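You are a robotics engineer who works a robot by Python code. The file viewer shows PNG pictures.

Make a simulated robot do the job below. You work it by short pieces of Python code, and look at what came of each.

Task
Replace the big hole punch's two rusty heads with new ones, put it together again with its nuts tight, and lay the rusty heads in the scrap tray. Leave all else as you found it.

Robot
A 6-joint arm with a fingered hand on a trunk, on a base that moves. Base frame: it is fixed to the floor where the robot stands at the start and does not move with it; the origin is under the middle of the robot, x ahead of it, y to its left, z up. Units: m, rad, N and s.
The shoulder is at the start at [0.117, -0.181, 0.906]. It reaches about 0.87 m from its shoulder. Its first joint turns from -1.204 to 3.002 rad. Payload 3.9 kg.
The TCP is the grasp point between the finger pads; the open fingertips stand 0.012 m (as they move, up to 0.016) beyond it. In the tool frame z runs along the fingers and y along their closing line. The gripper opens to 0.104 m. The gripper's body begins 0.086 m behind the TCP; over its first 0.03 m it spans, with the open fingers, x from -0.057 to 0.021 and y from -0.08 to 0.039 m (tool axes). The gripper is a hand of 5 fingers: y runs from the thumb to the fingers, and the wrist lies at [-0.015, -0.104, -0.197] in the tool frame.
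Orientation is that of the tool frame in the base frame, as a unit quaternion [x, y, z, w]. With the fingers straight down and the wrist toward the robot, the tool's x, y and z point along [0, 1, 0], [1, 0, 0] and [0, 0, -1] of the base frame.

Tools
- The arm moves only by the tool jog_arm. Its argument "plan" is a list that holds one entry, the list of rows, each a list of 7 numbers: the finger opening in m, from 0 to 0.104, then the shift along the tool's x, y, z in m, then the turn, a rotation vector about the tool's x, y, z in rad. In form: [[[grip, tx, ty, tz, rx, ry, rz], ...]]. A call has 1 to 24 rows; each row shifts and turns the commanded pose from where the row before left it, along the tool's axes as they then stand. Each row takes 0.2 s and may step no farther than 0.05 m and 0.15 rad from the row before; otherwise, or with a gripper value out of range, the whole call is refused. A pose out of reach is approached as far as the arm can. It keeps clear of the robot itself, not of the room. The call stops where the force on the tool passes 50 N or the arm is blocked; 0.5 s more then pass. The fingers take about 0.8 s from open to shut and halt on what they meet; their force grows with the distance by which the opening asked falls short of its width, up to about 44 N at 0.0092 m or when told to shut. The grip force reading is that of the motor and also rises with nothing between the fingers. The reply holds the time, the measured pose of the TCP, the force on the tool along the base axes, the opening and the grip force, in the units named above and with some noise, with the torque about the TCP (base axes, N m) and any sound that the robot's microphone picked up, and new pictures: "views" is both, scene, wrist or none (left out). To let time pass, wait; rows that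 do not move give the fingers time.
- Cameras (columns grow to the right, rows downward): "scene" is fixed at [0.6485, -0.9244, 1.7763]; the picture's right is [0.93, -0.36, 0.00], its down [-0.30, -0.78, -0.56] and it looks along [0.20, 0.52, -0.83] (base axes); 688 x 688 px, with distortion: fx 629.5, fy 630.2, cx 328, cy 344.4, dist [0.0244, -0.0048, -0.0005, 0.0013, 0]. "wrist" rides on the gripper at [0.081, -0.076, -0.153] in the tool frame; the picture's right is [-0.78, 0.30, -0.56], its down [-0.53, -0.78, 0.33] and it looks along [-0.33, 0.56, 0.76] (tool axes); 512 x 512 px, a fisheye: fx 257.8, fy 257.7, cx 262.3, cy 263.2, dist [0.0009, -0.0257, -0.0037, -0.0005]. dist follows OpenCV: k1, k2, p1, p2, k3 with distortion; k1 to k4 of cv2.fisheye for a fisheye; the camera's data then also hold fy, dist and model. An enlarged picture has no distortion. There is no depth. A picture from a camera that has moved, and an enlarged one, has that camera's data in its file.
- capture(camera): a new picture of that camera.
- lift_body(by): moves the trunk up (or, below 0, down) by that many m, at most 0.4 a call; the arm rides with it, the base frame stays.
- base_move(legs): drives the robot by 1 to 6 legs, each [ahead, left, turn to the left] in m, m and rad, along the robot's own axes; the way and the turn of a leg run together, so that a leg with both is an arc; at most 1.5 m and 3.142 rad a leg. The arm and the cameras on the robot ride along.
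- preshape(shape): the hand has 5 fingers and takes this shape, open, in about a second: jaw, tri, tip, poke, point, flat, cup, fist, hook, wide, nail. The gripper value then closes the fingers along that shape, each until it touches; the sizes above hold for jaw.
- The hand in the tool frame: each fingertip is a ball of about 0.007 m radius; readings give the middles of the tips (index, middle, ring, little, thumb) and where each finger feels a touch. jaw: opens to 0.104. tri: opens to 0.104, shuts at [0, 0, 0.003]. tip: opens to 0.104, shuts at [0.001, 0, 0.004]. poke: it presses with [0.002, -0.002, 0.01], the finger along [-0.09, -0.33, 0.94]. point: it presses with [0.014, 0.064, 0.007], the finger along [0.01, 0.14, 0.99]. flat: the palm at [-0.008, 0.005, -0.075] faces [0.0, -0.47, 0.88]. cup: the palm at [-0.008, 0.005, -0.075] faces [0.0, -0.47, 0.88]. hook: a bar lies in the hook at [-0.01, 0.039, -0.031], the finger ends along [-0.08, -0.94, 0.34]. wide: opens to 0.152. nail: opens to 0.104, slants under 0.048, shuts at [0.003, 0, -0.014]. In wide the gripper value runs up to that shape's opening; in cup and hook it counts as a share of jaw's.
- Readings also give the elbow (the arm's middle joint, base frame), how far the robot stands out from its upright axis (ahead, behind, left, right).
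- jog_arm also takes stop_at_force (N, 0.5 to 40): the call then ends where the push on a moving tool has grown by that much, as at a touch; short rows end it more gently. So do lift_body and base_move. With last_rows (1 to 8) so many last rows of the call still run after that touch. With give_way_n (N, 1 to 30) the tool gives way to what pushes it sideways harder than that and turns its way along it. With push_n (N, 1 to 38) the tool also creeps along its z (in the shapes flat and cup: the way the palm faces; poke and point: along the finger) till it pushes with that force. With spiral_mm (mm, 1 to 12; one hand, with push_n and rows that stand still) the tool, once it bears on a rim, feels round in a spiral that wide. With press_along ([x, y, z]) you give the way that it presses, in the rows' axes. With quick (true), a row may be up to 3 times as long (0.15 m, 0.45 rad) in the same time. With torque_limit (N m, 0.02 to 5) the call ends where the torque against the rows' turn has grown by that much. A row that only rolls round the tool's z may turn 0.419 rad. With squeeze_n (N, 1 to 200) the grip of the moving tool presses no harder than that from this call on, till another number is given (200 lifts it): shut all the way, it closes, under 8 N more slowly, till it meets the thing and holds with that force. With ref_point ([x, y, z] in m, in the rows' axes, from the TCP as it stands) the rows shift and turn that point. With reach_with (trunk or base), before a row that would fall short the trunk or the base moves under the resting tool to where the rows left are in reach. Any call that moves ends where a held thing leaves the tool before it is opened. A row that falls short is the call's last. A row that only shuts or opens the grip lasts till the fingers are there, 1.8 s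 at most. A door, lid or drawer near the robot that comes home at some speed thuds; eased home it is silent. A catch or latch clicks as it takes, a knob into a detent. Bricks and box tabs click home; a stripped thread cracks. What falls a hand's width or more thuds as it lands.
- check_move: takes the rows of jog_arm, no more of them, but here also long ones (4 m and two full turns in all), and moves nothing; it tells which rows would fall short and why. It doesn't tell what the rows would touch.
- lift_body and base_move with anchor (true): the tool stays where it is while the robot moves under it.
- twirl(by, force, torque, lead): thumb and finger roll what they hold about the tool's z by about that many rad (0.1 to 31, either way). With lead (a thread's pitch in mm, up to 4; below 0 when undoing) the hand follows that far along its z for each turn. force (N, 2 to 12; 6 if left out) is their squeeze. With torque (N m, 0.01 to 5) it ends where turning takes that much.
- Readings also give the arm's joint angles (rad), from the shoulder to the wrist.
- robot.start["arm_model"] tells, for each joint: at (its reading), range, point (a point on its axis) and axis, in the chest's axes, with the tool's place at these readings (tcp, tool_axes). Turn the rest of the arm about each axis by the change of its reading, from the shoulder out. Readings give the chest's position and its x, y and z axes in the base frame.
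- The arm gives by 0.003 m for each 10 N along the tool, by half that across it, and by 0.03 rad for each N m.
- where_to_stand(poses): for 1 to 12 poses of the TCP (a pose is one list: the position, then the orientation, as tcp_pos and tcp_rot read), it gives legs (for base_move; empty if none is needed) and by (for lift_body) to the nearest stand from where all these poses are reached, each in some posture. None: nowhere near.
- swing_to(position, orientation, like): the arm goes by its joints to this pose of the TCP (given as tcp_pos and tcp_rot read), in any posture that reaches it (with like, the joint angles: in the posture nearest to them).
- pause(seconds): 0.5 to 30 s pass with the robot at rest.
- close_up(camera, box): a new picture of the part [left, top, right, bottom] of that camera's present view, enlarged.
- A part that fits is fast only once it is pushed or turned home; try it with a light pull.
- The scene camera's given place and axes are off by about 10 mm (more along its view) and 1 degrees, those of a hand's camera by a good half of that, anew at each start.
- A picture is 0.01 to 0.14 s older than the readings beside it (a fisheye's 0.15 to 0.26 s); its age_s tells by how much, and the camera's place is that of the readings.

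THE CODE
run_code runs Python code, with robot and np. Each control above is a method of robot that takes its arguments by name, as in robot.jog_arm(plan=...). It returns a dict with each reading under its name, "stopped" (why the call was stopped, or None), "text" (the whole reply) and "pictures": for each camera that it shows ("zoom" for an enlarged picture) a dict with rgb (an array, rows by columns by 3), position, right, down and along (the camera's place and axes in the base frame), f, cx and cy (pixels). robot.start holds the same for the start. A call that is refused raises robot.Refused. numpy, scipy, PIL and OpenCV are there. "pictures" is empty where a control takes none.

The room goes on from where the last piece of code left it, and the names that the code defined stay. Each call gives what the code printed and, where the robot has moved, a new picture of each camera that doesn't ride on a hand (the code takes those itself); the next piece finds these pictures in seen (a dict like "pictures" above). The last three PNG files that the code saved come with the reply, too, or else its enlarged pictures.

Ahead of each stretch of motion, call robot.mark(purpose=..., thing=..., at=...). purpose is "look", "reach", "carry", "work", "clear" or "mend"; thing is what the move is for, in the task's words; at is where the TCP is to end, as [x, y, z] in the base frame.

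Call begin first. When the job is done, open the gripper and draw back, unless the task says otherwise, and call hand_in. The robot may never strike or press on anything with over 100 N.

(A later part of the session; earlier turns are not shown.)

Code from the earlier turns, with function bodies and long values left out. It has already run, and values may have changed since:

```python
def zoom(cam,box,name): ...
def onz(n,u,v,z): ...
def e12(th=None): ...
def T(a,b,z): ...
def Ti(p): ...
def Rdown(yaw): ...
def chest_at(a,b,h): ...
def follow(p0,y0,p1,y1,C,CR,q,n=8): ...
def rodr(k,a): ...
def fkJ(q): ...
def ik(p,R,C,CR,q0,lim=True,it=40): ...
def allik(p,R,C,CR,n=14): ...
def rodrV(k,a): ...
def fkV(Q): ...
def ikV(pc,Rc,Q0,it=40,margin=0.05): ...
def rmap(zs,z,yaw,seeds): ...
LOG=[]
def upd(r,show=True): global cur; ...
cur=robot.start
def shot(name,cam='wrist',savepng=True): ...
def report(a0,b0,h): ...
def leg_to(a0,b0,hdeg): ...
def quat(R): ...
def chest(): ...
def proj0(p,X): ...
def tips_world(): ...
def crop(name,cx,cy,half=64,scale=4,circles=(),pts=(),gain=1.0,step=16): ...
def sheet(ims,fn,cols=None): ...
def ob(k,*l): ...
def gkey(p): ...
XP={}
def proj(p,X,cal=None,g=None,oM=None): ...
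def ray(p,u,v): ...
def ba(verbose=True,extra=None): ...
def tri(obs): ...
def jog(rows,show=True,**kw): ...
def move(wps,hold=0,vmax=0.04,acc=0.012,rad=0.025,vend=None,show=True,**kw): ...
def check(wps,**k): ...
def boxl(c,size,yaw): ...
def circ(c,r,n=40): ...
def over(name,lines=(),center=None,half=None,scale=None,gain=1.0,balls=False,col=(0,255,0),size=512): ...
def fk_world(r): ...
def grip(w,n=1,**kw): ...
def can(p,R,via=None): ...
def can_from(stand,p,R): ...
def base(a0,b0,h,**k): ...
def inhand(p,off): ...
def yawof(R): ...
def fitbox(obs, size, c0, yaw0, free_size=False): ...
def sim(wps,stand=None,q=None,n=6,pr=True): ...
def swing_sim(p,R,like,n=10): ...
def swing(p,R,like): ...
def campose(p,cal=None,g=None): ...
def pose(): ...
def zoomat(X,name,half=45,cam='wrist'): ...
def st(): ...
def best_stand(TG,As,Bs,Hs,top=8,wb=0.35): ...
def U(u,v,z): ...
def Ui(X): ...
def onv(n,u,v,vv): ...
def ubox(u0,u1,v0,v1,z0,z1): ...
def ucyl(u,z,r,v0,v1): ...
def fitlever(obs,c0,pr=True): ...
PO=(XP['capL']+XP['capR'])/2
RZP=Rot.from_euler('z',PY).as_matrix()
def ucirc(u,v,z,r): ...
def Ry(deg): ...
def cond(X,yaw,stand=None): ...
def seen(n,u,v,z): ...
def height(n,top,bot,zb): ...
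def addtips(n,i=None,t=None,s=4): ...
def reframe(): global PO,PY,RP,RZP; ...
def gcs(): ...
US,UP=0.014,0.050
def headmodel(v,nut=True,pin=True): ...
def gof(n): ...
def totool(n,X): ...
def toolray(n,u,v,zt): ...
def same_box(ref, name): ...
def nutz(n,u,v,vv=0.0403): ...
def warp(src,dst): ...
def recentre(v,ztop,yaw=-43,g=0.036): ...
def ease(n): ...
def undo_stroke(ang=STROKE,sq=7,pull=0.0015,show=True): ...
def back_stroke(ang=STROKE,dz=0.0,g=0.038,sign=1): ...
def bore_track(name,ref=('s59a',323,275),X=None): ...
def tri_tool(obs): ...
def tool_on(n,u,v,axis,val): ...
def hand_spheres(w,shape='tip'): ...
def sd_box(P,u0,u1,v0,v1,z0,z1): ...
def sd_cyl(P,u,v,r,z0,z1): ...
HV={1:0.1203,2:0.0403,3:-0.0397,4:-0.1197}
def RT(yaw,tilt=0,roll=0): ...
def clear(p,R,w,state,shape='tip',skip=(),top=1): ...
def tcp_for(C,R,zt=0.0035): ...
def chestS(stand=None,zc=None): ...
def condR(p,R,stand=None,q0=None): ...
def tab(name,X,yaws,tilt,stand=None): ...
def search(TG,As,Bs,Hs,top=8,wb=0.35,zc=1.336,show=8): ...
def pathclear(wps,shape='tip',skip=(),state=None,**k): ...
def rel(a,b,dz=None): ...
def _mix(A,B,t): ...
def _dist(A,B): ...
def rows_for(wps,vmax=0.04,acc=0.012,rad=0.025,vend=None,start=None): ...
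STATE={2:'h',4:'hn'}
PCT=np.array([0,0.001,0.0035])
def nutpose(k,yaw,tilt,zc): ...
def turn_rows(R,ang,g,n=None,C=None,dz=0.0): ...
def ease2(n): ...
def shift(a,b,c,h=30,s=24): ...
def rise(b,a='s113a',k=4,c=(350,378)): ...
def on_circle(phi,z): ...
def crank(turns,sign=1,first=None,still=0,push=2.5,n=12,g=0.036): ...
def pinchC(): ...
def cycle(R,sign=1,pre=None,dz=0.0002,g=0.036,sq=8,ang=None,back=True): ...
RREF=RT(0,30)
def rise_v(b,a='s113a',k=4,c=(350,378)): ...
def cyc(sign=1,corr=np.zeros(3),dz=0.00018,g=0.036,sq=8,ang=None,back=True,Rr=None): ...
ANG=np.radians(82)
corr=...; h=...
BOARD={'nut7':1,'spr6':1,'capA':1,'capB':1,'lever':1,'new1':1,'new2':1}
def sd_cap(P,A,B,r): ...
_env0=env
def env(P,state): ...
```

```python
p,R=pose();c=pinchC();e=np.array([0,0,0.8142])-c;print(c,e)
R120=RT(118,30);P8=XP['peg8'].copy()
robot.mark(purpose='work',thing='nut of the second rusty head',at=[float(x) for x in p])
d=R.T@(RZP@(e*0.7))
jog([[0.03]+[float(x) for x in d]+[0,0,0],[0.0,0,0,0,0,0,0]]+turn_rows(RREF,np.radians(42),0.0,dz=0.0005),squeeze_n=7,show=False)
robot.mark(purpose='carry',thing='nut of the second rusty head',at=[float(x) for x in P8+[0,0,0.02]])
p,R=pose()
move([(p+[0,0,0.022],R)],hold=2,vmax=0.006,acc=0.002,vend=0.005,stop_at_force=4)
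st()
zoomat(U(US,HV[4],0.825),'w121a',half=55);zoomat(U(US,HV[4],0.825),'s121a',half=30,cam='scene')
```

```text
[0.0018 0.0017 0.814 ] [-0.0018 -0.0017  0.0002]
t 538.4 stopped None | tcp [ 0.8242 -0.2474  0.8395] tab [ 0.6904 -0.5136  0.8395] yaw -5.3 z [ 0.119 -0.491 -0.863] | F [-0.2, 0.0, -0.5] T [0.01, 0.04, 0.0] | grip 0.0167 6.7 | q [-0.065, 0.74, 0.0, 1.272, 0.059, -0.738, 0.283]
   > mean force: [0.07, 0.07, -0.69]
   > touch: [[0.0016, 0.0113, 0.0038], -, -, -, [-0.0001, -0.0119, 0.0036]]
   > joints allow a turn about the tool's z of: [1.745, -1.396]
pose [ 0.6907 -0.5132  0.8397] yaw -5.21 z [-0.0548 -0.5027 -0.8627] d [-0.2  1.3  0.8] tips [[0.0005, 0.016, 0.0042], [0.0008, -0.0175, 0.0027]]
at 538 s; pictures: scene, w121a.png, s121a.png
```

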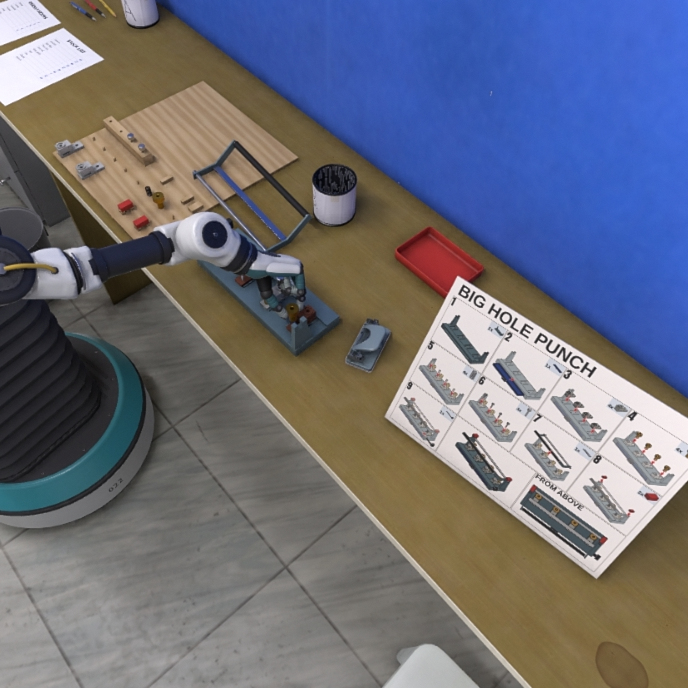

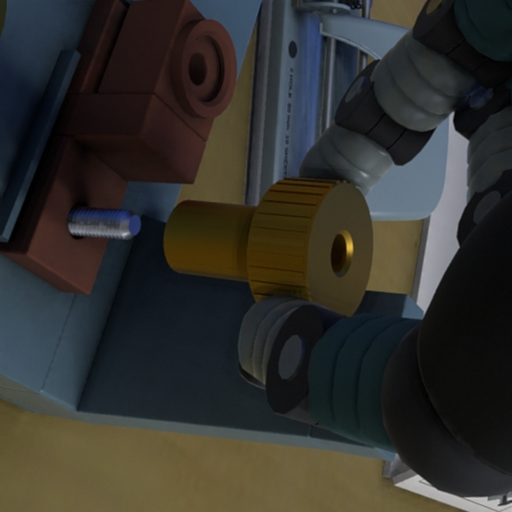

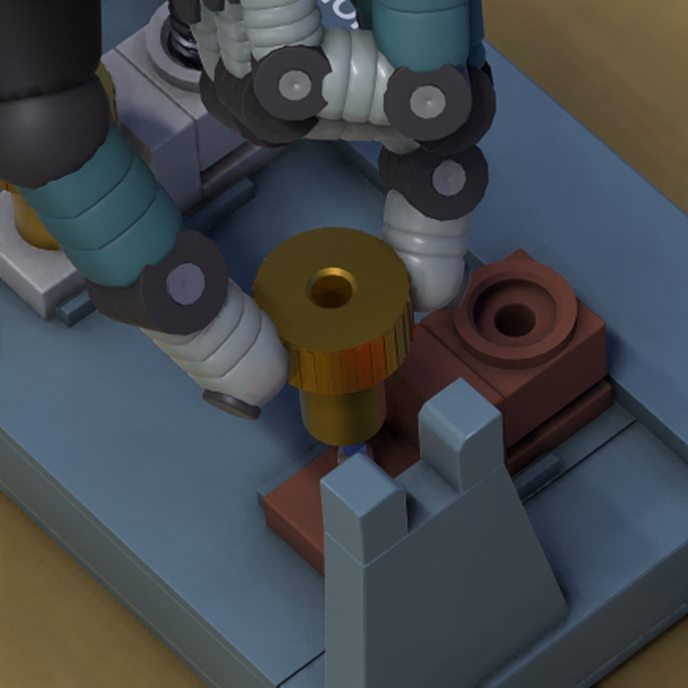

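```python
nt=tri_tool([('w121a',342,253),('s121a',331,288)]);nb=tri_tool([('w121a',180,238),('s121a',344,411)]);print(nt,nb,np.linalg.norm(nt[0]-nb[0]))
p,R=pose();print('axis',Ti(R@(nt[0]-nb[0]))/0.0345)
STATE={2:'h',4:'h'}
tg=P8-R120@nb[0]+[0,0,0.004]
w=[(p+[0,0,0.055],R),(U(0.03,0.13,0.897),RT(55,30)),(tg+[0,0,0.065],R120),(tg,R120)]
print(Ti(tg),sim(w)[1],pathclear(w));check(w)
```

```text
(array([-0.0019, -0.0016, -0.0024]), [0.0002, 0.0002]) (array([ 0.0159, -0.0008,  0.0274]), [0.0001, 0.0001]) 0.03472059907317269
axis [-0.0134 -0.0072  1.0063]
[ 0.691 -0.513  0.895] [-0.13  0.87  1.44  0.16 -0.85  0.33] minsv 0.071 body 0.73
[ 0.698 -0.263  0.897] [-0.23  0.73  1.92  0.68 -0.79 -0.72] minsv 0.065 body 0.64
[ 0.679 -0.097  0.87 ] [ 0.13  0.43  1.71  1.19 -1.52 -1.93] minsv 0.069 body 0.48
[ 0.679 -0.097  0.805] [ 0.15  0.35  1.49  1.13 -1.45 -2.11] minsv 0.091 body 0.41
[ 0.679  -0.0969  0.8046] 0.06496284781753796 (21, (18.7, 'upR', 'index'))
21 every row is in reach
fingertips at the last pose, as now bent (base frame): [[0.661, 0.153, 0.801], [0.66, 0.122, 0.86], [0.668, 0.13, 0.874], [0.674, 0.135, 0.885], [0.686, 0.13, 0.802]]
at 538 s; pictures: scene
```

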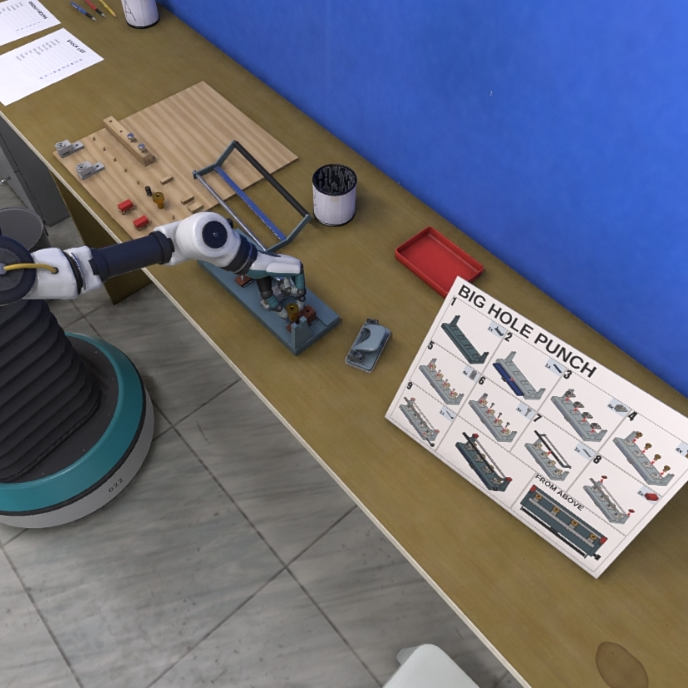

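```python
move(w,hold=2,vend=0.007)
st()
zoomat(P8+[0,0,0.012],'w122a',half=45);zoomat(P8+[0,0,0.015],'s122a',half=28,cam='scene')
p,R=pose()
L=circ(P8,0.0025)+circ(p+R@nb[0],0.0068)+circ(p+R@nt[0],0.013)
sheet([over('w122a',L,gain=1.4),over('s122a',L,gain=1.4,size=688)],'o.png')
```

```text
t 543.2 stopped None | tcp [0.6728 0.1407 0.8041] tab [ 0.6805 -0.0972  0.8041] yaw 117.8 z [ 0.34   0.372 -0.864] | F [0.0, -0.6, -1.3] T [-0.03, 0.03, 0.0] | grip 0.0173 7.0 | q [0.138, 0.358, 0.0, 1.511, 1.136, -1.44, -2.1]
   > mean force: [0.11, 0.5, -1.14]
   > touch: [[0.0016, 0.0113, 0.0041], -, -, -, [0.0015, -0.0122, 0.0027]]
   > joints allow a turn about the tool's z of: [1.92, -1.047]
pose [ 0.6807 -0.0959  0.8043] yaw 117.78 z [ 0.4442  0.2353 -0.8645] d [-1.9  0.8 -2.6] tips [[0.0005, 0.016, 0.0042], [0.0018, -0.0173, 0.0034]]
at 543 s; pictures: scene, w122a.png, s122a.png, o.png
```

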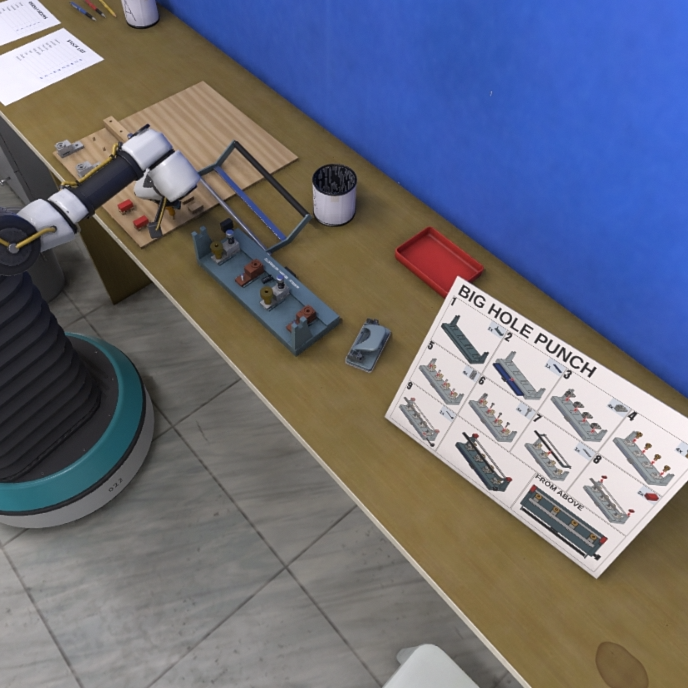

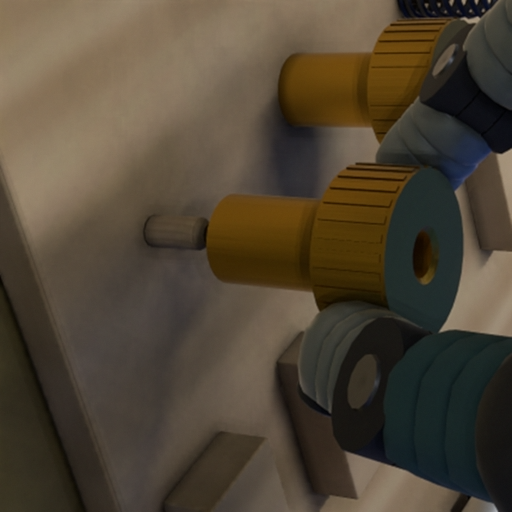

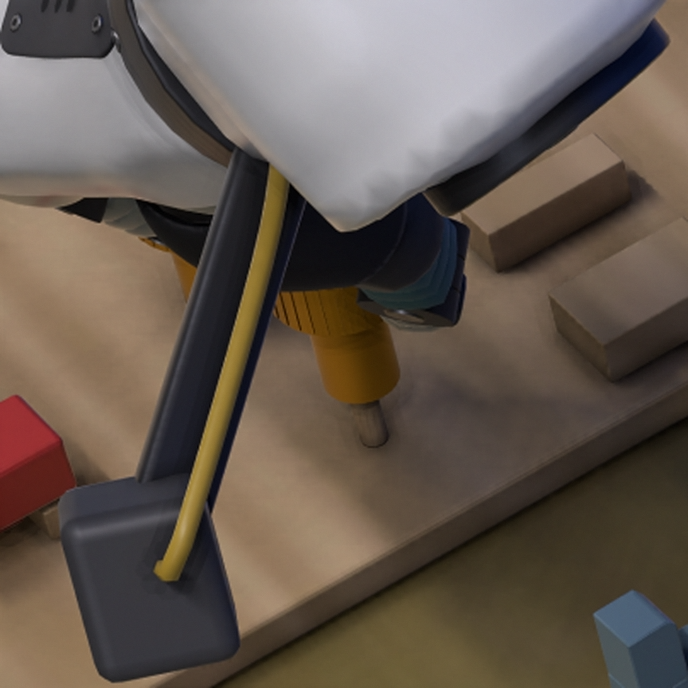

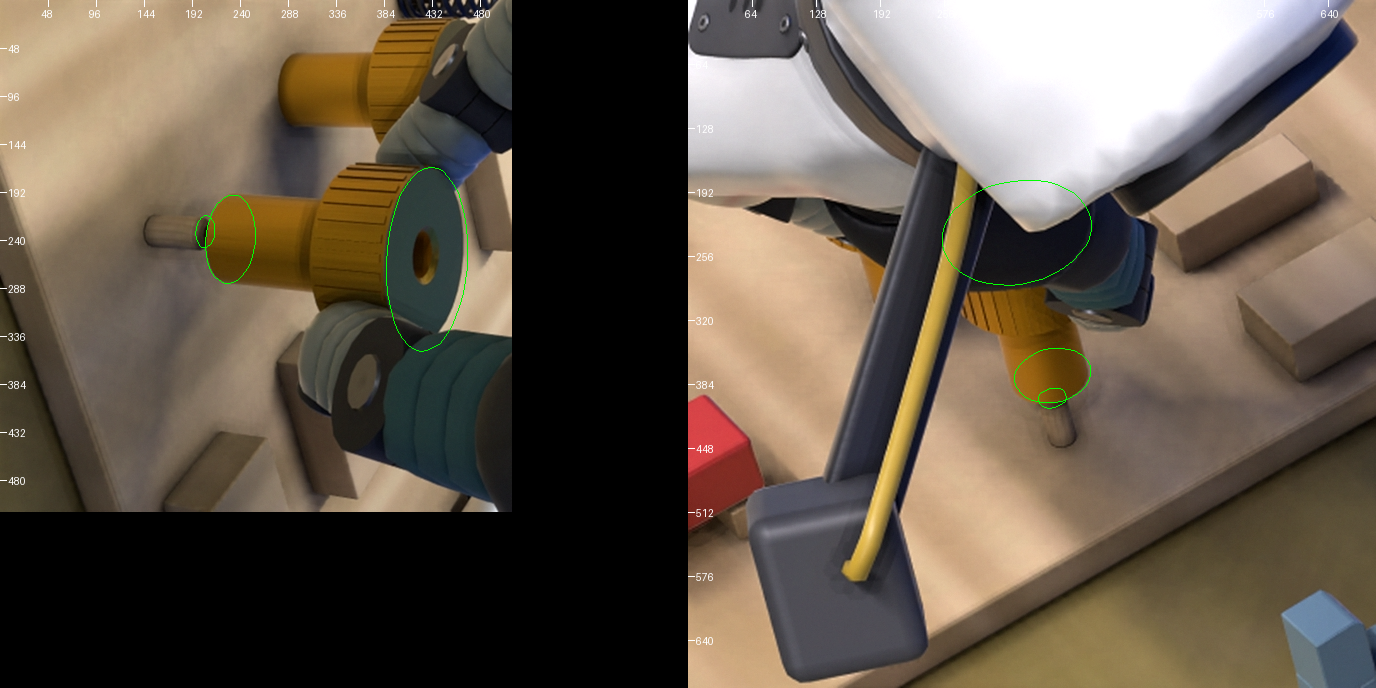

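```python
d=rel([('w122a',203,232),('s122a',365,398)],[('w122a',231,240),('s122a',361,375)],0.004)
print(Ti(p+R@nb[0]-P8)*1000)
```

```text
stereo [ 0.6797 -0.0972  0.7682] [ 0.6799 -0.0982  0.7743] diff mm [ 0.2 -1.   6.1] [0.0, 0.0] [0.0003, 0.0003]
   w122a [1.9 1.2 4. ]
   s122a [1.  1.4 4. ]
[1.716  1.069  3.7039]
at 543 s; pictures: none, as the robot has not moved
```

```python
q=p+T(-0.0012,-0.0008,0)
r=move([(q+[0,0,-0.002],R),(q+[0,0,-0.0158],R)],vmax=0.004,acc=0.002,rad=0.001,stop_at_force=2.6)
st()
zoomat(P8+[0,0,0.012],'w123a',half=45)
```

```text
t 544.9 stopped None | tcp [0.6727 0.1414 0.791 ] tab [ 0.6806 -0.0965  0.791 ] yaw 117.8 z [ 0.34   0.372 -0.864] | F [-0.6, -0.1, 0.5] T [0.03, -0.04, -0.01] | grip 0.0168 7.3 | q [0.145, 0.346, 0.0, 1.459, 1.129, -1.422, -2.143]
   > touch: [[0.001, 0.0114, 0.0037], -, -, -, [0.0, -0.0123, 0.0029]]
   > joints allow a turn about the tool's z of: [1.92, -1.047]
pose [ 0.6806 -0.0962  0.791 ] yaw 117.77 z [ 0.4447  0.2344 -0.8645] d [-0.2  0.4 -0.5] tips [[-0.0009, 0.0156, 0.0036], [0.0013, -0.0175, 0.0036]]
at 545 s; pictures: scene, w123a.png
```

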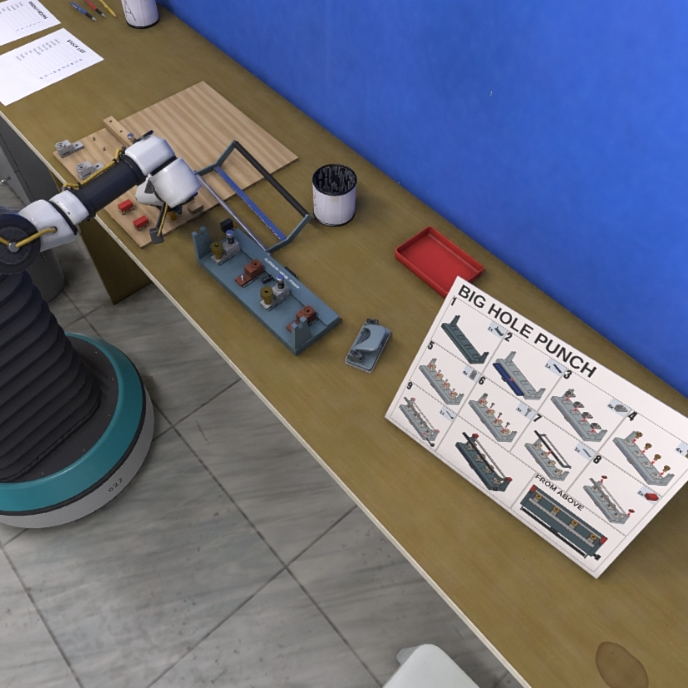

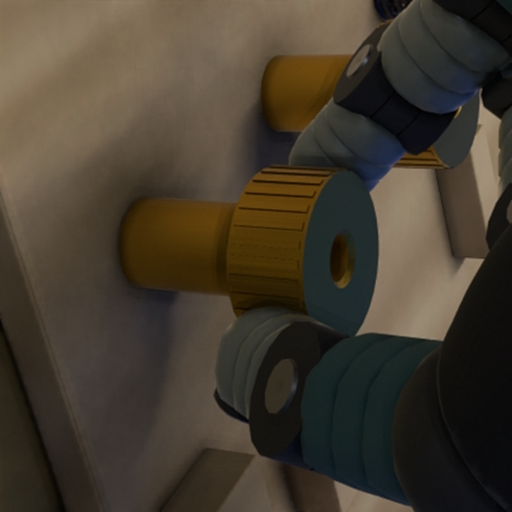

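```python
NUTPEG8=pose()
robot.mark(purpose='clear',thing='nut of the second rusty head',at=[float(x) for x in NUTPEG8[0]+[0,0,0.09]])
grip(0.035);BOARD['nut8']=1
zoomat(P8+[0,0,0.012],'w124a',half=45)
zoomat(T(1.035,-0.58,0.76),'s124a',half=60,cam='scene')
print(robot.start['text'][:1500])
```

```text
t 546.2 stopped None | tcp [0.6722 0.1398 0.7894] tab [ 0.6796 -0.0978  0.7894] yaw 117.8 z [ 0.34   0.372 -0.864] | F [-0.5, -0.5, -0.3] T [0.0, 0.01, 0.02] | grip 0.0354 0.1 | q [0.145, 0.346, 0.0, 1.457, 1.129, -1.422, -2.143]
   > mean force: [0.04, 0.0, 0.57]
   > joints allow a turn about the tool's z of: [1.92, -1.047]
clock: 0.0
tcp_pos: [0.3677, -0.2443, 1.0183]
tcp_rot: [0.707, 0.707, 0.0, -0.001]
force: [0.6, -0.7, -0.9]
ft_torque: [-0.03, -0.02, 0.0]
grip_width: 0.1034
grip_force: 0.1
shape: jaw
fingertips: [[0.0062, 0.0573, 0.0027], [-0.0104, 0.0591, 0.0043], [-0.0275, 0.059, 0.0007], [-0.0429, 0.0564, -0.0198], [0.0006, -0.0589, 0.0014]]
joint angles: [1.035, 2.487, 0.0, 2.037, -0.723, 1.169, -2.841]
elbow: [-0.0088, -0.3822, 1.1427]
trunk travel left (down, up): [-0.05, 0.407]
robot x, y, heading: [-0.0005, -0.0025, -0.001]
stands out: [0.443, 0.284, 0.284, 0.461]
chest position: [0.0828, -0.002, 0.9218]
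chest axes: [[0.9089, 0.0012, -0.4169], [0.0, 1.0, 0.003], [0.4169, -0.0027, 0.9089]]
at 546 s; pictures: scene, w124a.png, s124a.png
```

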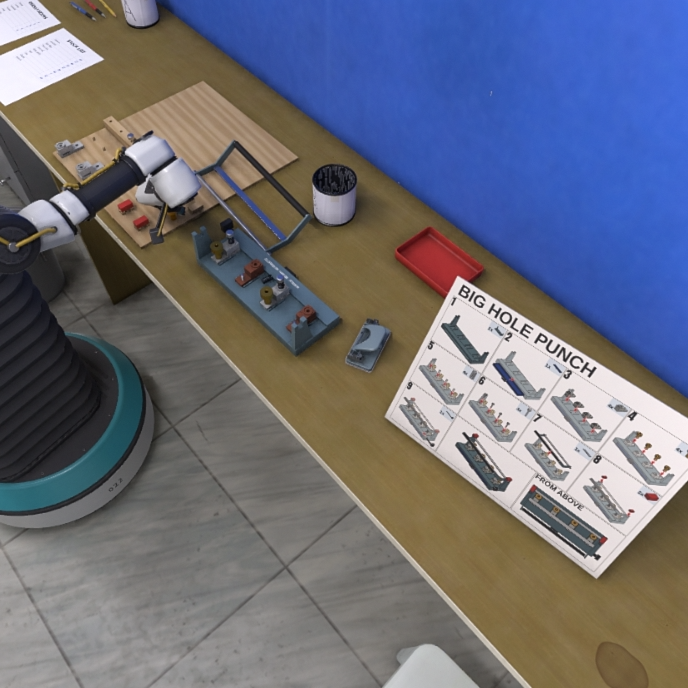

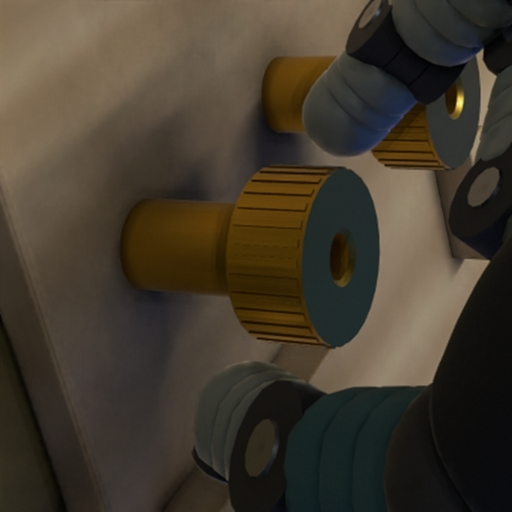

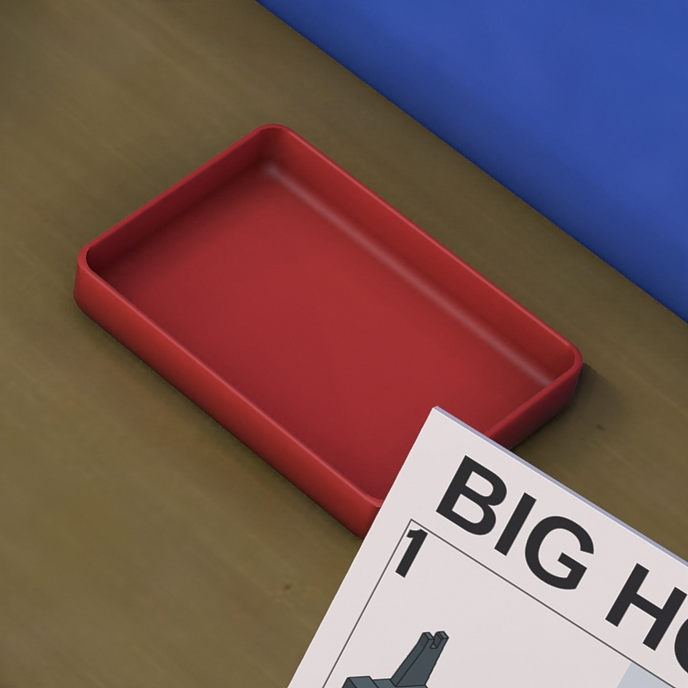

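```python
print(height('s124a',(84,272),(79,307),0.7505))
zr=0.7705
cs=[Ti(onz('s124a',u,v,zr)) for u,v in [(70,260),(274,116),(592,357),(376,514)]];print(np.round(cs,4))
for uv in [(457,277),(386,418),(688,406),(598,578)]: 
    print(uv,[Ti(onz_)[:3].round(3) for onz_ in [ (lambda z: (lambda o,d:o+d*(z-o[2])/d[2])(*ray('s0',*uv)))(z) for z in (0.7505,0.93)]])
print(Ti(onz('s124a',436,406,0.93)))
for X,R_ in ((T(1.03,-0.55,0.775),Ry(30)),):
    poses=[list(map(float,X))+quat(R_),list(map(float,U(0.043,HV[4],0.795)))+quat(Ry(92)),list(map(float,U(0.043,HV[2],0.795)))+quat(Ry(92))]
    print(robot.where_to_stand(poses=poses)['text'])
```

```text
(np.float64(0.01938443821992486), np.float64(0.0001811061170294294))
[[ 0.9784 -0.4912  0.7705]
 [ 1.0872 -0.4891  0.7705]
 [ 1.0889 -0.6474  0.7705]
 [ 0.9778 -0.6463  0.7705]]
(457, 277) [array([ 1.041, -0.618,  0.75 ]), array([ 0.91 , -0.701,  0.93 ])]
(386, 418) [array([ 0.703, -0.76 ,  0.75 ]), array([ 0.631, -0.818,  0.93 ])]
(688, 406) [array([ 1.138, -1.101,  0.75 ]), array([ 0.989, -1.098,  0.93 ])]
(598, 578) [array([ 0.763, -1.178,  0.75 ]), array([ 0.681, -1.162,  0.93 ])]
[ 0.9122 -0.6998  0.93  ]
legs: [[0.075, -0.45, 0.0]]
by: -0.2
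at 546 s; pictures: scene
```

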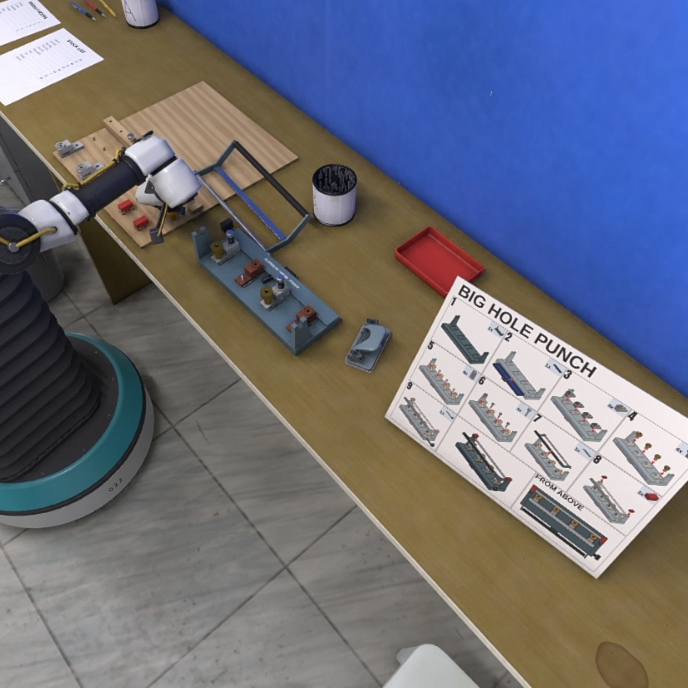

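```python
_env1=env
def env(P,state):
    D=_env1(P,state)
    if state.get('fallen',0): D['fallen']=sd_cap(P,np.array([0.044,0.008,0.780]),np.array([0.058,0.0055,0.780]),0.0065)
    W=P@RZP.T+PO;e1,e2=e12();Q=np.c_[W@e1,W@e2,W[:,2]]
    D['sheet']=np.min([sd_cap(Q,np.array([0.703,-0.755,0.75]),np.array([0.92,-0.69,0.94]),0.01),sd_box(Q,0.70,1.0,-1.2,-0.72,0.75,0.94)],axis=0)
    D['wall']=1.175-Q[:,0]
    return D
STATE={2:'h',4:'h','fallen':1}
for k in (4,2):
  for shape in ('tri','tip'):
    for yaw in (92,-88):
      print(k,shape,yaw,[(tl,clear(U(0.044,HV[k],0.792)-RT(yaw,tl)@PCT,RT(yaw,tl),0.031,STATE,shape,skip=('head%d'%k,))) for tl in (-10,0,10,20,30)])
```

```text
4 tri 92 [(-10, (5.9, 'base', 'middle')), (0, (7.0, 'base', 'middle')), (10, (5.4, 'upR', 'thumb')), (20, (-3.9, 'upR', 'thumb')), (30, (-10.9, 'upR', 'thumb'))]
4 tri -88 [(-10, (-5.4, 'upR', 'ring')), (0, (-4.7, 'upR', 'ring')), (10, (0.3, 'upR', 'ring')), (20, (5.1, 'upR', 'middle')), (30, (4.9, 'base', 'index'))]
4 tip 92 [(-10, (9.2, 'rail4', 'index')), (0, (9.2, 'rail4', 'index')), (10, (5.4, 'upR', 'thumb')), (20, (-3.9, 'upR', 'thumb')), (30, (-10.9, 'upR', 'thumb'))]
4 tip -88 [(-10, (-5.4, 'upR', 'ring')), (0, (-4.7, 'upR', 'ring')), (10, (0.3, 'upR', 'ring')), (20, (6.7, 'upR', 'ring')), (30, (9.2, 'rail4', 'index'))]
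2 tri 92 [(-10, (0.5, 'fallen', 'thumb')), (0, (0.5, 'fallen', 'thumb')), (10, (0.5, 'fallen', 'thumb')), (20, (0.5, 'fallen', 'thumb')), (30, (0.5, 'fallen', 'thumb'))]
2 tri -88 [(-10, (2.8, 'fallen', 'middle')), (0, (2.4, 'fallen', 'index')), (10, (1.3, 'fallen', 'index')), (20, (0.3, 'fallen', 'index')), (30, (-0.6, 'fallen', 'index'))]
2 tip 92 [(-10, (0.5, 'fallen', 'thumb')), (0, (0.5, 'fallen', 'thumb')), (10, (0.5, 'fallen', 'thumb')), (20, (0.5, 'fallen', 'thumb')), (30, (0.5, 'fallen', 'thumb'))]
2 tip -88 [(-10, (1.4, 'fallen', 'index')), (0, (1.4, 'fallen', 'index')), (10, (1.4, 'fallen', 'index')), (20, (1.5, 'fallen', 'index')), (30, (1.5, 'fallen', 'index'))]
at 546 s; pictures: none, as the robot has not moved
```

```python
H4=U(0.044,HV[4],0.7955);H2=U(0.044,HV[2],0.7965)
def TGtray(y,tl):
    return {'h4':(H4,[(y,tl)]),'h4up':(H4+[0,0,0.075],[(y,tl)]),'h2':(H2,[(y,tl)]),'h2up':(H2+[0,0,0.075],[(y,tl)]),
     'trayA':(T(1.015,-0.535,0.775),[(yy,tl) for yy in range(-90,121,30)]),'trayB':(T(1.015,-0.59,0.775),[(yy,tl) for yy in range(-90,121,30)])}
for zc in (1.336,1.24,1.16):
  for y,tl in ((92,5),(-88,20)):
    print('zc',zc,'yaw',y);search(TGtray(y,tl),[0.22,0.26,0.30],np.arange(-0.45,0.05,0.05),[-30,-15,0,15],top=3,zc=zc,show=6)
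```

```text
zc 1.336 yaw 92
[ 0.3  -0.35 15.  ] {'trayB': (-0.027, (0, 5)), 'trayA': (-0.025, (0, 5)), 'h2up': (0.012, (92, 5)), 'h2': (0.015, (92, 5)), 'h4up': (0.077, (92, 5)), 'h4': (0.093, (92, 5))}
[ 0.3 -0.3 15. ] {'trayB': (-0.032, (0, 5)), 'trayA': (-0.026, (0, 5)), 'h2': (0.061, (92, 5)), 'h4up': (0.071, (92, 5)), 'h2up': (0.072, (92, 5)), 'h4': (0.091, (92, 5))}
[ 0.3 -0.4 15. ] {'h2up': (-0.039, (92, 5)), 'trayA': (-0.027, (0, 5)), 'trayB': (-0.025, (0, 5)), 'h2': (-0.025, (92, 5)), 'h4up': (0.081, (92, 5)), 'h4': (0.095, (92, 5))}
zc 1.336 yaw -88
[ 0.3 -0.3 15. ] {'trayB': (-0.027, (30, 20)), 'h2': (-0.023, (-88, 20)), 'trayA': (-0.019, (30, 20)), 'h4up': (-0.017, (-88, 20)), 'h2up': (-0.014, (-88, 20)), 'h4': (0.058, (-88, 20))}
[ 0.3  -0.35 15.  ] {'h2': (-0.033, (-88, 20)), 'h2up': (-0.022, (-88, 20)), 'trayB': (-0.02, (30, 20)), 'h4up': (-0.016, (-88, 20)), 'trayA': (-0.016, (30, 20)), 'h4': (0.029, (-88, 20))}
[ 0.3  -0.25 15.  ] {'trayB': (-0.037, (30, 20)), 'trayA': (-0.026, (30, 20)), 'h4up': (-0.016, (-88, 20)), 'h2up': (-0.016, (-88, 20)), 'h2': (-0.004, (-88, 20)), 'h4': (0.089, (-88, 20))}
zc 1.24 yaw 92
[ 0.3 -0.3 15. ] {'h4up': (0.04, (92, 5)), 'trayB': (0.05, (0, 5)), 'trayA': (0.06, (0, 5)), 'h2up': (0.061, (92, 5)), 'h4': (0.065, (92, 5)), 'h2': (0.076, (92, 5))}
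[ 0.3  -0.25 15.  ] {'h4up': (0.02, (92, 5)), 'trayB': (0.031, (0, 5)), 'trayA': (0.051, (0, 5)), 'h4': (0.055, (92, 5)), 'h2up': (0.061, (92, 5)), 'h2': (0.075, (92, 5))}
[ 0.3  -0.35 15.  ] {'h2': (0.013, (92, 5)), 'h2up': (0.02, (92, 5)), 'h4up': (0.054, (92, 5)), 'trayB': (0.06, (0, 5)), 'trayA': (0.063, (0, 5)), 'h4': (0.072, (92, 5))}
zc 1.24 yaw -88
[ 0.22 -0.4  15.  ] {'h4up': (-0.053, (-88, 20)), 'h2up': (-0.04, (-88, 20)), 'trayA': (-0.039, (30, 20)), 'trayB': (-0.038, (30, 20)), 'h2': (-0.029, (-88, 20)), 'h4': (-0.003, (-88, 20))}
[ 0.22 -0.35 15.  ] {'h4up': (-0.053, (-88, 20)), 'h2up': (-0.05, (-88, 20)), 'trayB': (-0.041, (30, 20)), 'trayA': (-0.038, (30, 20)), 'h2': (-0.01, (-88, 20)), 'h4': (-0.003, (-88, 20))}
[ 0.3 -0.2  0. ] {'h2': (-0.053, (-88, 20)), 'trayB': (-0.038, (30, 20)), 'h2up': (-0.027, (-88, 20)), 'trayA': (-0.024, (30, 20)), 'h4up': (-0.016, (-88, 20)), 'h4': (0.066, (-88, 20))}
zc 1.16 yaw 92
[ 0.26 -0.25 15.  ] {'trayB': (0.0, (0, 5)), 'h4up': (0.024, (92, 5)), 'trayA': (0.036, (0, 5)), 'h4': (0.046, (92, 5)), 'h2up': (0.061, (92, 5)), 'h2': (0.071, (92, 5))}
[ 0.26 -0.3  15.  ] {'h2up': (-0.004, (92, 5)), 'trayB': (0.035, (0, 5)), 'h4up': (0.041, (92, 5)), 'trayA': (0.047, (0, 5)), 'h4': (0.056, (92, 5)), 'h2': (0.072, (92, 5))}
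[ 0.3 -0.3 15. ] {'h2up': (-0.01, (92, 5)), 'h4up': (0.0, (92, 5)), 'h4': (0.038, (92, 5)), 'h2': (0.06, (92, 5)), 'trayB': (0.077, (0, 5)), 'trayA': (0.085, (0, 5))}
zc 1.16 yaw -88
[ 0.26 -0.2   0.  ] {'h2up': (-0.056, (-88, 20)), 'trayB': (-0.045, (30, 20)), 'h4up': (-0.044, (-88, 20)), 'trayA': (-0.031, (30, 20)), 'h2': (-0.018, (-88, 20)), 'h4': (-0.005, (-88, 20))}
[ 0.3  -0.15  0.  ] {'h4up': (-0.057, (-88, 20)), 'h2up': (-0.055, (-88, 20)), 'trayB': (-0.024, (0, 20)), 'h2': (-0.02, (-88, 20)), 'h4': (-0.015, (-88, 20)), 'trayA': (-0.009, (30, 20))}
[ 0.3 -0.1  0. ] {'h2up': (-0.059, (-88, 20)), 'h4up': (-0.049, (-88, 20)), 'trayB': (-0.041, (0, 20)), 'trayA': (-0.023, (0, 20)), 'h2': (-0.022, (-88, 20)), 'h4': (-0.005, (-88, 20))}
at 546 s; pictures: none, as the robot has not moved
```

```python
zoom('scene',[0,150,340,490],'s125a')
x,y,H=cur['robot x, y, heading'];B=np.array([x,y,0])
for uv in [(18,238),(30,262),(55,305),(75,345),(95,390)]:
    o,d=ray('s0',*uv);t=((B-o)[:2]@d[:2])/(d[:2]@d[:2]);P=o+t*d;print(uv,Ti(P).round(3),np.linalg.norm((P-B)[:2]).round(3))
print([ (L_['robot x, y, heading'],Ti(np.r_[L_['robot x, y, heading'][:2],0])[:2].round(3).tolist()) for i,L_ in enumerate(LOG) if i and 'robot x, y, heading' in L_ and 'robot x, y, heading' in LOG[i-1] and L_['robot x, y, heading']!=LOG[i-1]['robot x, y, heading']])
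```

```text
(18, 238) [0.388 0.041 0.789] 0.182
(30, 262) [0.383 0.042 0.715] 0.178
(55, 305) [0.381 0.042 0.558] 0.176
(75, 345) [0.372 0.044 0.389] 0.167
(95, 390) [0.354 0.048 0.163] 0.148
[([0.198, 0.1263, 0.524], [0.229, 0.051]), ([0.1347, 0.2545, 0.526], [0.213, 0.193]), ([0.1348, 0.2544, 0.526], [0.213, 0.193]), ([0.2021, 0.1161, 0.522], [0.23, 0.04]), ([0.2021, 0.1162, 0.522], [0.23, 0.04]), ([0.2011, 0.1184, 0.378], [0.229, 0.043]), ([0.2012, 0.1184, 0.378], [0.23, 0.043]), ([0.2011, 0.1184, 0.38], [0.229, 0.043]), ([0.2011, 0.1183, 0.378], [0.229, 0.043]), ([0.2011, 0.1184, 0.38], [0.229, 0.043]), ([0.1679, 0.2132, 0.519], [0.231, 0.143]), ([0.168, 0.213, 0.519], [0.231, 0.143]), ([0.168, 0.2131, 0.519], [0.231, 0.143]), ([0.1681, 0.2131, 0.519], [0.231, 0.143]), ([0.168, 0.213, 0.519], [0.231, 0.143]), ([0.168, 0.2131, 0.519], [0.231, 0.143]), ([0.168, 0.213, 0.519], [0.231, 0.143]), ([0.168, 0.2131, 0.519], [0.231, 0.143]), ([0.168, 0.213, 0.519], [0.231, 0.143]), ([0.168, 0.2131, 0.519], [0.231, 0.143]), ([0.168, 0.213, 0.519], [0.231, 0.143]), ([0.168, 0.2131, 0.519], [0.231, 0.143]), ([0.168, 0.213, 0.519], [0.231, 0.143]), ([0.168, 0.2131, 0.519], [0.231, 0.143]), ([0.168, 0.213, 0.519], [0.231, 0.143]), ([0.1744, 0.1229, 0.521], [0.206, 0.056]), ([0.1744, 0.123, 0.521], [0.206, 0.056])]
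at 546 s; pictures: s125a.png
```

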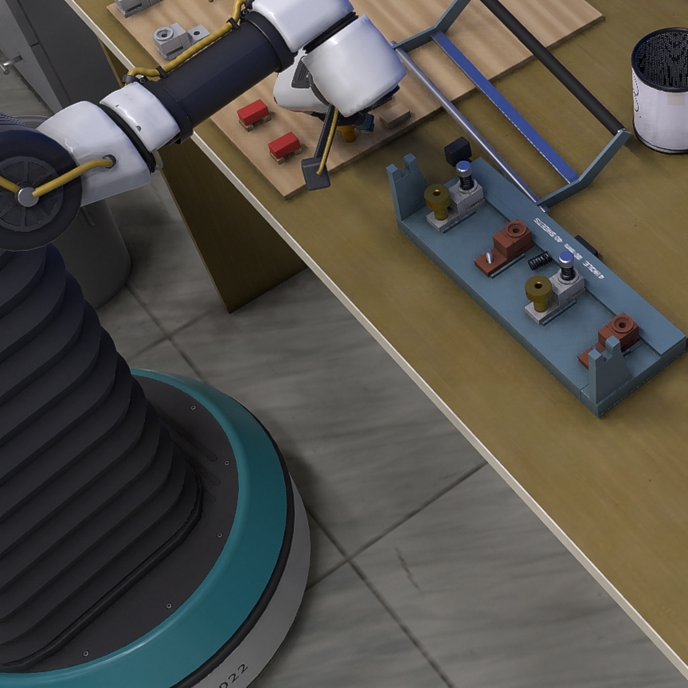

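```python
print('wrist lean',Ti(-RT(0,0,-20)[:,2]).round(2))
def TGtray(y,tl,rl):
    return {'h4':(H4,[(y,tl)]),'h4up':(H4+[0,0,0.075],[(y,tl)]),'h2':(H2,[(y,tl)]),'h2up':(H2+[0,0,0.075],[(y,tl)]),
     'trayA':(T(1.018,-0.53,0.777),[(yy,tl,rl) for yy in range(-30,61,15)]),'trayB':(T(1.018,-0.60,0.777),[(yy,tl,rl) for yy in range(-30,61,15)])}
for rl in (-12,-20):
    print('roll',rl);search(TGtray(92,3,rl),[0.28,0.30,0.32],np.arange(-0.40,-0.15,0.025),[0,10,20,30,40],top=5,show=6)
```

```text
wrist lean [-0.34  0.    0.94]
roll -12
[ 0.32  -0.375 30.   ] {'h4up': (0.041, (92, 3)), 'trayA': (0.049, (-30, 3, -12)), 'trayB': (0.051, (-30, 3, -12)), 'h2': (0.057, (92, 3)), 'h4': (0.068, (92, 3)), 'h2up': (0.072, (92, 3))}
[ 0.3 -0.4 30. ] {'trayB': (0.038, (-15, 3, -12)), 'trayA': (0.04, (15, 3, -12)), 'h2': (0.053, (92, 3)), 'h4up': (0.056, (92, 3)), 'h2up': (0.063, (92, 3)), 'h4': (0.075, (92, 3))}
[ 0.3   -0.375 30.   ] {'trayB': (0.037, (-15, 3, -12)), 'trayA': (0.039, (15, 3, -12)), 'h4up': (0.047, (92, 3)), 'h4': (0.071, (92, 3)), 'h2': (0.074, (92, 3)), 'h2up': (0.076, (92, 3))}
[ 0.32 -0.4  30.  ] {'h2': (0.035, (92, 3)), 'h2up': (0.043, (92, 3)), 'trayA': (0.048, (-15, 3, -12)), 'trayB': (0.051, (-30, 3, -12)), 'h4up': (0.052, (92, 3)), 'h4': (0.073, (92, 3))}
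[ 0.3  -0.35 30.  ] {'h4up': (0.033, (92, 3)), 'trayB': (0.035, (-15, 3, -12)), 'trayA': (0.039, (-15, 3, -12)), 'h4': (0.067, (92, 3)), 'h2up': (0.073, (92, 3)), 'h2': (0.088, (92, 3))}
roll -20
[ 0.32  -0.375 30.   ] {'h4up': (0.041, (92, 3)), 'trayB': (0.044, (-30, 3, -20)), 'trayA': (0.045, (-30, 3, -20)), 'h2': (0.057, (92, 3)), 'h4': (0.068, (92, 3)), 'h2up': (0.072, (92, 3))}
[ 0.32 -0.4  30.  ] {'h2': (0.035, (92, 3)), 'trayA': (0.043, (-30, 3, -20)), 'h2up': (0.043, (92, 3)), 'trayB': (0.045, (-30, 3, -20)), 'h4up': (0.052, (92, 3)), 'h4': (0.073, (92, 3))}
[ 0.3 -0.4 30. ] {'trayA': (0.031, (-15, 3, -20)), 'trayB': (0.032, (-30, 3, -20)), 'h2': (0.053, (92, 3)), 'h4up': (0.056, (92, 3)), 'h2up': (0.063, (92, 3)), 'h4': (0.075, (92, 3))}
[ 0.3   -0.375 30.   ] {'trayA': (0.03, (-15, 3, -20)), 'trayB': (0.032, (-30, 3, -20)), 'h4up': (0.047, (92, 3)), 'h4': (0.071, (92, 3)), 'h2': (0.074, (92, 3)), 'h2up': (0.076, (92, 3))}
[ 0.3  -0.35 30.  ] {'trayB': (0.03, (-30, 3, -20)), 'trayA': (0.032, (-30, 3, -20)), 'h4up': (0.033, (92, 3)), 'h4': (0.067, (92, 3)), 'h2up': (0.073, (92, 3)), 'h2': (0.088, (92, 3))}
at 546 s; pictures: none, as the robot has not moved
```

```python
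for rl in (0,-8):
    print('roll',rl);search(TGtray(92,3,rl),[0.28,0.30],np.arange(-0.50,-0.30,0.025),[25,30,35,40,45,50],top=5,show=6)
```

```text
roll 0
[ 0.28 -0.5  45.  ] {'h4up': (0.051, (92, 3)), 'trayA': (0.055, (0, 3, 0)), 'trayB': (0.061, (0, 3, 0)), 'h4': (0.068, (92, 3)), 'h2': (0.076, (92, 3)), 'h2up': (0.083, (92, 3))}
[ 0.3 -0.5 45. ] {'h4up': (0.05, (92, 3)), 'h2': (0.056, (92, 3)), 'h2up': (0.067, (92, 3)), 'h4': (0.068, (92, 3)), 'trayA': (0.073, (0, 3, 0)), 'trayB': (0.074, (-15, 3, 0))}
[ 0.3   -0.425 35.   ] {'h4up': (0.049, (92, 3)), 'trayB': (0.058, (0, 3, 0)), 'h2': (0.058, (92, 3)), 'trayA': (0.061, (0, 3, 0)), 'h4': (0.07, (92, 3)), 'h2up': (0.071, (92, 3))}
[ 0.3   -0.475 40.   ] {'h2': (0.047, (92, 3)), 'h4up': (0.053, (92, 3)), 'h2up': (0.055, (92, 3)), 'trayA': (0.067, (0, 3, 0)), 'trayB': (0.068, (0, 3, 0)), 'h4': (0.071, (92, 3))}
[ 0.28 -0.45 40.  ] {'h4up': (0.046, (92, 3)), 'trayA': (0.049, (0, 3, 0)), 'trayB': (0.051, (0, 3, 0)), 'h4': (0.067, (92, 3)), 'h2up': (0.08, (92, 3)), 'h2': (0.083, (92, 3))}
roll -8
[ 0.28 -0.5  45.  ] {'h4up': (0.051, (92, 3)), 'trayA': (0.052, (0, 3, -8)), 'trayB': (0.059, (-15, 3, -8)), 'h4': (0.068, (92, 3)), 'h2': (0.076, (92, 3)), 'h2up': (0.083, (92, 3))}
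[ 0.3 -0.5 45. ] {'h4up': (0.05, (92, 3)), 'h2': (0.056, (92, 3)), 'trayA': (0.062, (-15, 3, -8)), 'h2up': (0.067, (92, 3)), 'trayB': (0.068, (-15, 3, -8)), 'h4': (0.068, (92, 3))}
[ 0.3   -0.425 35.   ] {'h4up': (0.049, (92, 3)), 'trayA': (0.051, (0, 3, -8)), 'trayB': (0.055, (-15, 3, -8)), 'h2': (0.058, (92, 3)), 'h4': (0.07, (92, 3)), 'h2up': (0.071, (92, 3))}
[ 0.28  -0.475 40.   ] {'trayA': (0.047, (15, 3, -8)), 'trayB': (0.05, (-15, 3, -8)), 'h4up': (0.056, (92, 3)), 'h2': (0.066, (92, 3)), 'h4': (0.072, (92, 3)), 'h2up': (0.077, (92, 3))}
[ 0.3   -0.475 40.   ] {'h2': (0.047, (92, 3)), 'h4up': (0.053, (92, 3)), 'h2up': (0.055, (92, 3)), 'trayA': (0.056, (-15, 3, -8)), 'trayB': (0.062, (-15, 3, -8)), 'h4': (0.071, (92, 3))}
at 546 s; pictures: none, as the robot has not moved
```

```python
for i,L_ in enumerate(LOG):
    if 'clock' in L_ and 150<L_['clock']<235 and L_.get('shape')=='tip':
        print(i,L_['clock'],Ui(np.array(L_['tcp_pos'])).round(4),L_['grip_width'],L_['grip_force'],[l for l in L_['text'].split('\n') if l.startswith('touch')],L_['stopped'])
```

```text
61 207.1 [0.015  0.041  0.8162] 0.0247 0.0 [] None
62 209.9 [0.0142 0.0404 0.816 ] 0.0336 0.0 [] None
at 546 s; pictures: none, as the robot has not moved
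```

```python
for i,L_ in enumerate(LOG[:62]):
    if 'clock' in L_ and i>=44:
        print(i,L_['clock'],L_.get('shape'),Ui(np.array(L_['tcp_pos'])).round(4),L_['grip_width'],L_['grip_force'],[l for l in L_['text'].split('\n') if l.startswith('touch')],np.array(L_['fingertips'])[[0,4]].tolist(),L_['stopped'])
zoomat(U(0.051,0.007,0.78),'s126a',half=20,cam='scene')
```

```text
44 91.9 tip [0.0511 0.0392 0.8734] 0.0995 0.0 [] [[0.0001, 0.0577, 0.002], [-0.0005, -0.0592, 0.0022]] None
45 94.1 tip [0.0504 0.0414 0.8435] 0.0264 0.0 [] [[0.0002, 0.0227, 0.0036], [-0.0001, -0.0232, 0.0036]] None
46 95.0 tip [0.05   0.0385 0.8264] 0.0269 0.1 [] [[0.0002, 0.0227, 0.0036], [-0.0001, -0.0232, 0.0036]] None
47 96.6 tip [0.0501 0.0385 0.8264] 0.0102 5.8 ['touch: [[0.0012, 0.0072, 0.0041], -, -, -, [-0.0004, -0.0073, 0.0029]]'] [[0.0011, 0.0116, 0.0039], [0.0008, -0.0133, 0.0027]] None
48 99.3 tip [0.0508 0.0405 0.8788] 0.0098 6.0 ['touch: [[0.001, 0.0073, 0.0045], -, -, -, [0.0004, -0.0078, 0.0037]]'] [[0.0011, 0.0116, 0.0039], [0.0008, -0.0133, 0.0027]] None
49 103.8 tip [0.0786 0.5468 0.8348] 0.0098 5.7 ['touch: [[-0.0002, 0.0064, 0.0042], -, -, -, [0.0001, -0.0058, 0.0026]]'] [[0.0011, 0.0116, 0.0039], [0.0008, -0.0133, 0.0027]] None
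50 105.3 tip [0.0821 0.5468 0.8183] 0.0098 5.9 ['touch: [[0.0008, 0.0073, 0.0043], -, -, -, [0.0006, -0.0076, 0.0027]]'] [[0.0011, 0.0116, 0.0039], [0.0008, -0.0133, 0.0027]] None
51 107.4 tip [0.0787 0.5456 0.7995] 0.0102 6.3 ['touch: [[0.0018, 0.0072, 0.0039], -, -, -, [0.0007, -0.0069, 0.0034]]'] [[0.0011, 0.0116, 0.0039], [-0.0004, -0.0121, 0.0031]] stopped in row 8: the force on the tool changed by as much as was asked; the commanded pose now lies on the row's line, as far along as the tool got
52 108.9 tip [0.0777 0.5449 0.799 ] 0.03 0.0 [] [[0.0003, 0.0219, 0.0037], [0.0, -0.0222, 0.0025]] None
53 114.0 tip [0.0532 0.0391 0.8366] 0.024 0.1 [] [[0.0003, 0.0204, 0.0037], [-0.0014, -0.0207, 0.0034]] None
54 115.1 tip [0.0494 0.0449 0.8197] 0.024 0.1 [] [[0.0003, 0.0204, 0.0037], [-0.0014, -0.0207, 0.0034]] None
55 116.3 tip [0.0488 0.0435 0.8208] 0.0046 4.1 ['touch: [[-0.0014, 0.0056, 0.0062], -, -, -, [-0.0008, -0.0077, 0.0021]]'] [[0.0009, 0.01, 0.0053], [0.0001, -0.013, 0.0026]] None
56 117.4 tip [0.0496 0.0449 0.8293] 0.0 1.9 [] [[0.0014, 0.0046, 0.0035], [0.0, -0.0078, 0.0028]] stopped in row 4: the held thing left the tool; the commanded pose is now the measured one
57 119.4 tip [0.0126 0.0411 0.8341] 0.0383 0.1 [] [[0.0001, 0.0276, 0.0037], [-0.0001, -0.0276, 0.0032]] None
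58 120.5 tip [0.0144 0.0405 0.8132] 0.0383 0.1 [] [[0.0001, 0.0276, 0.0037], [-0.0001, -0.0276, 0.0032]] None
59 121.2 tip [0.0145 0.0409 0.8127] 0.0334 0.0 [] [[-0.0001, 0.0217, 0.0032], [-0.0005, -0.0212, 0.0022]] None
60 142.1 tip [0.0163 0.0383 0.8153] 0.0269 0.0 [] [[-0.0005, 0.0208, 0.0041], [-0.0002, -0.0222, 0.0028]] None
61 207.1 tip [0.015  0.041  0.8162] 0.0247 0.0 [] [[-0.0004, 0.0203, 0.0039], [-0.0008, -0.0206, 0.0032]] None
at 546 s; pictures: s126a.png
```

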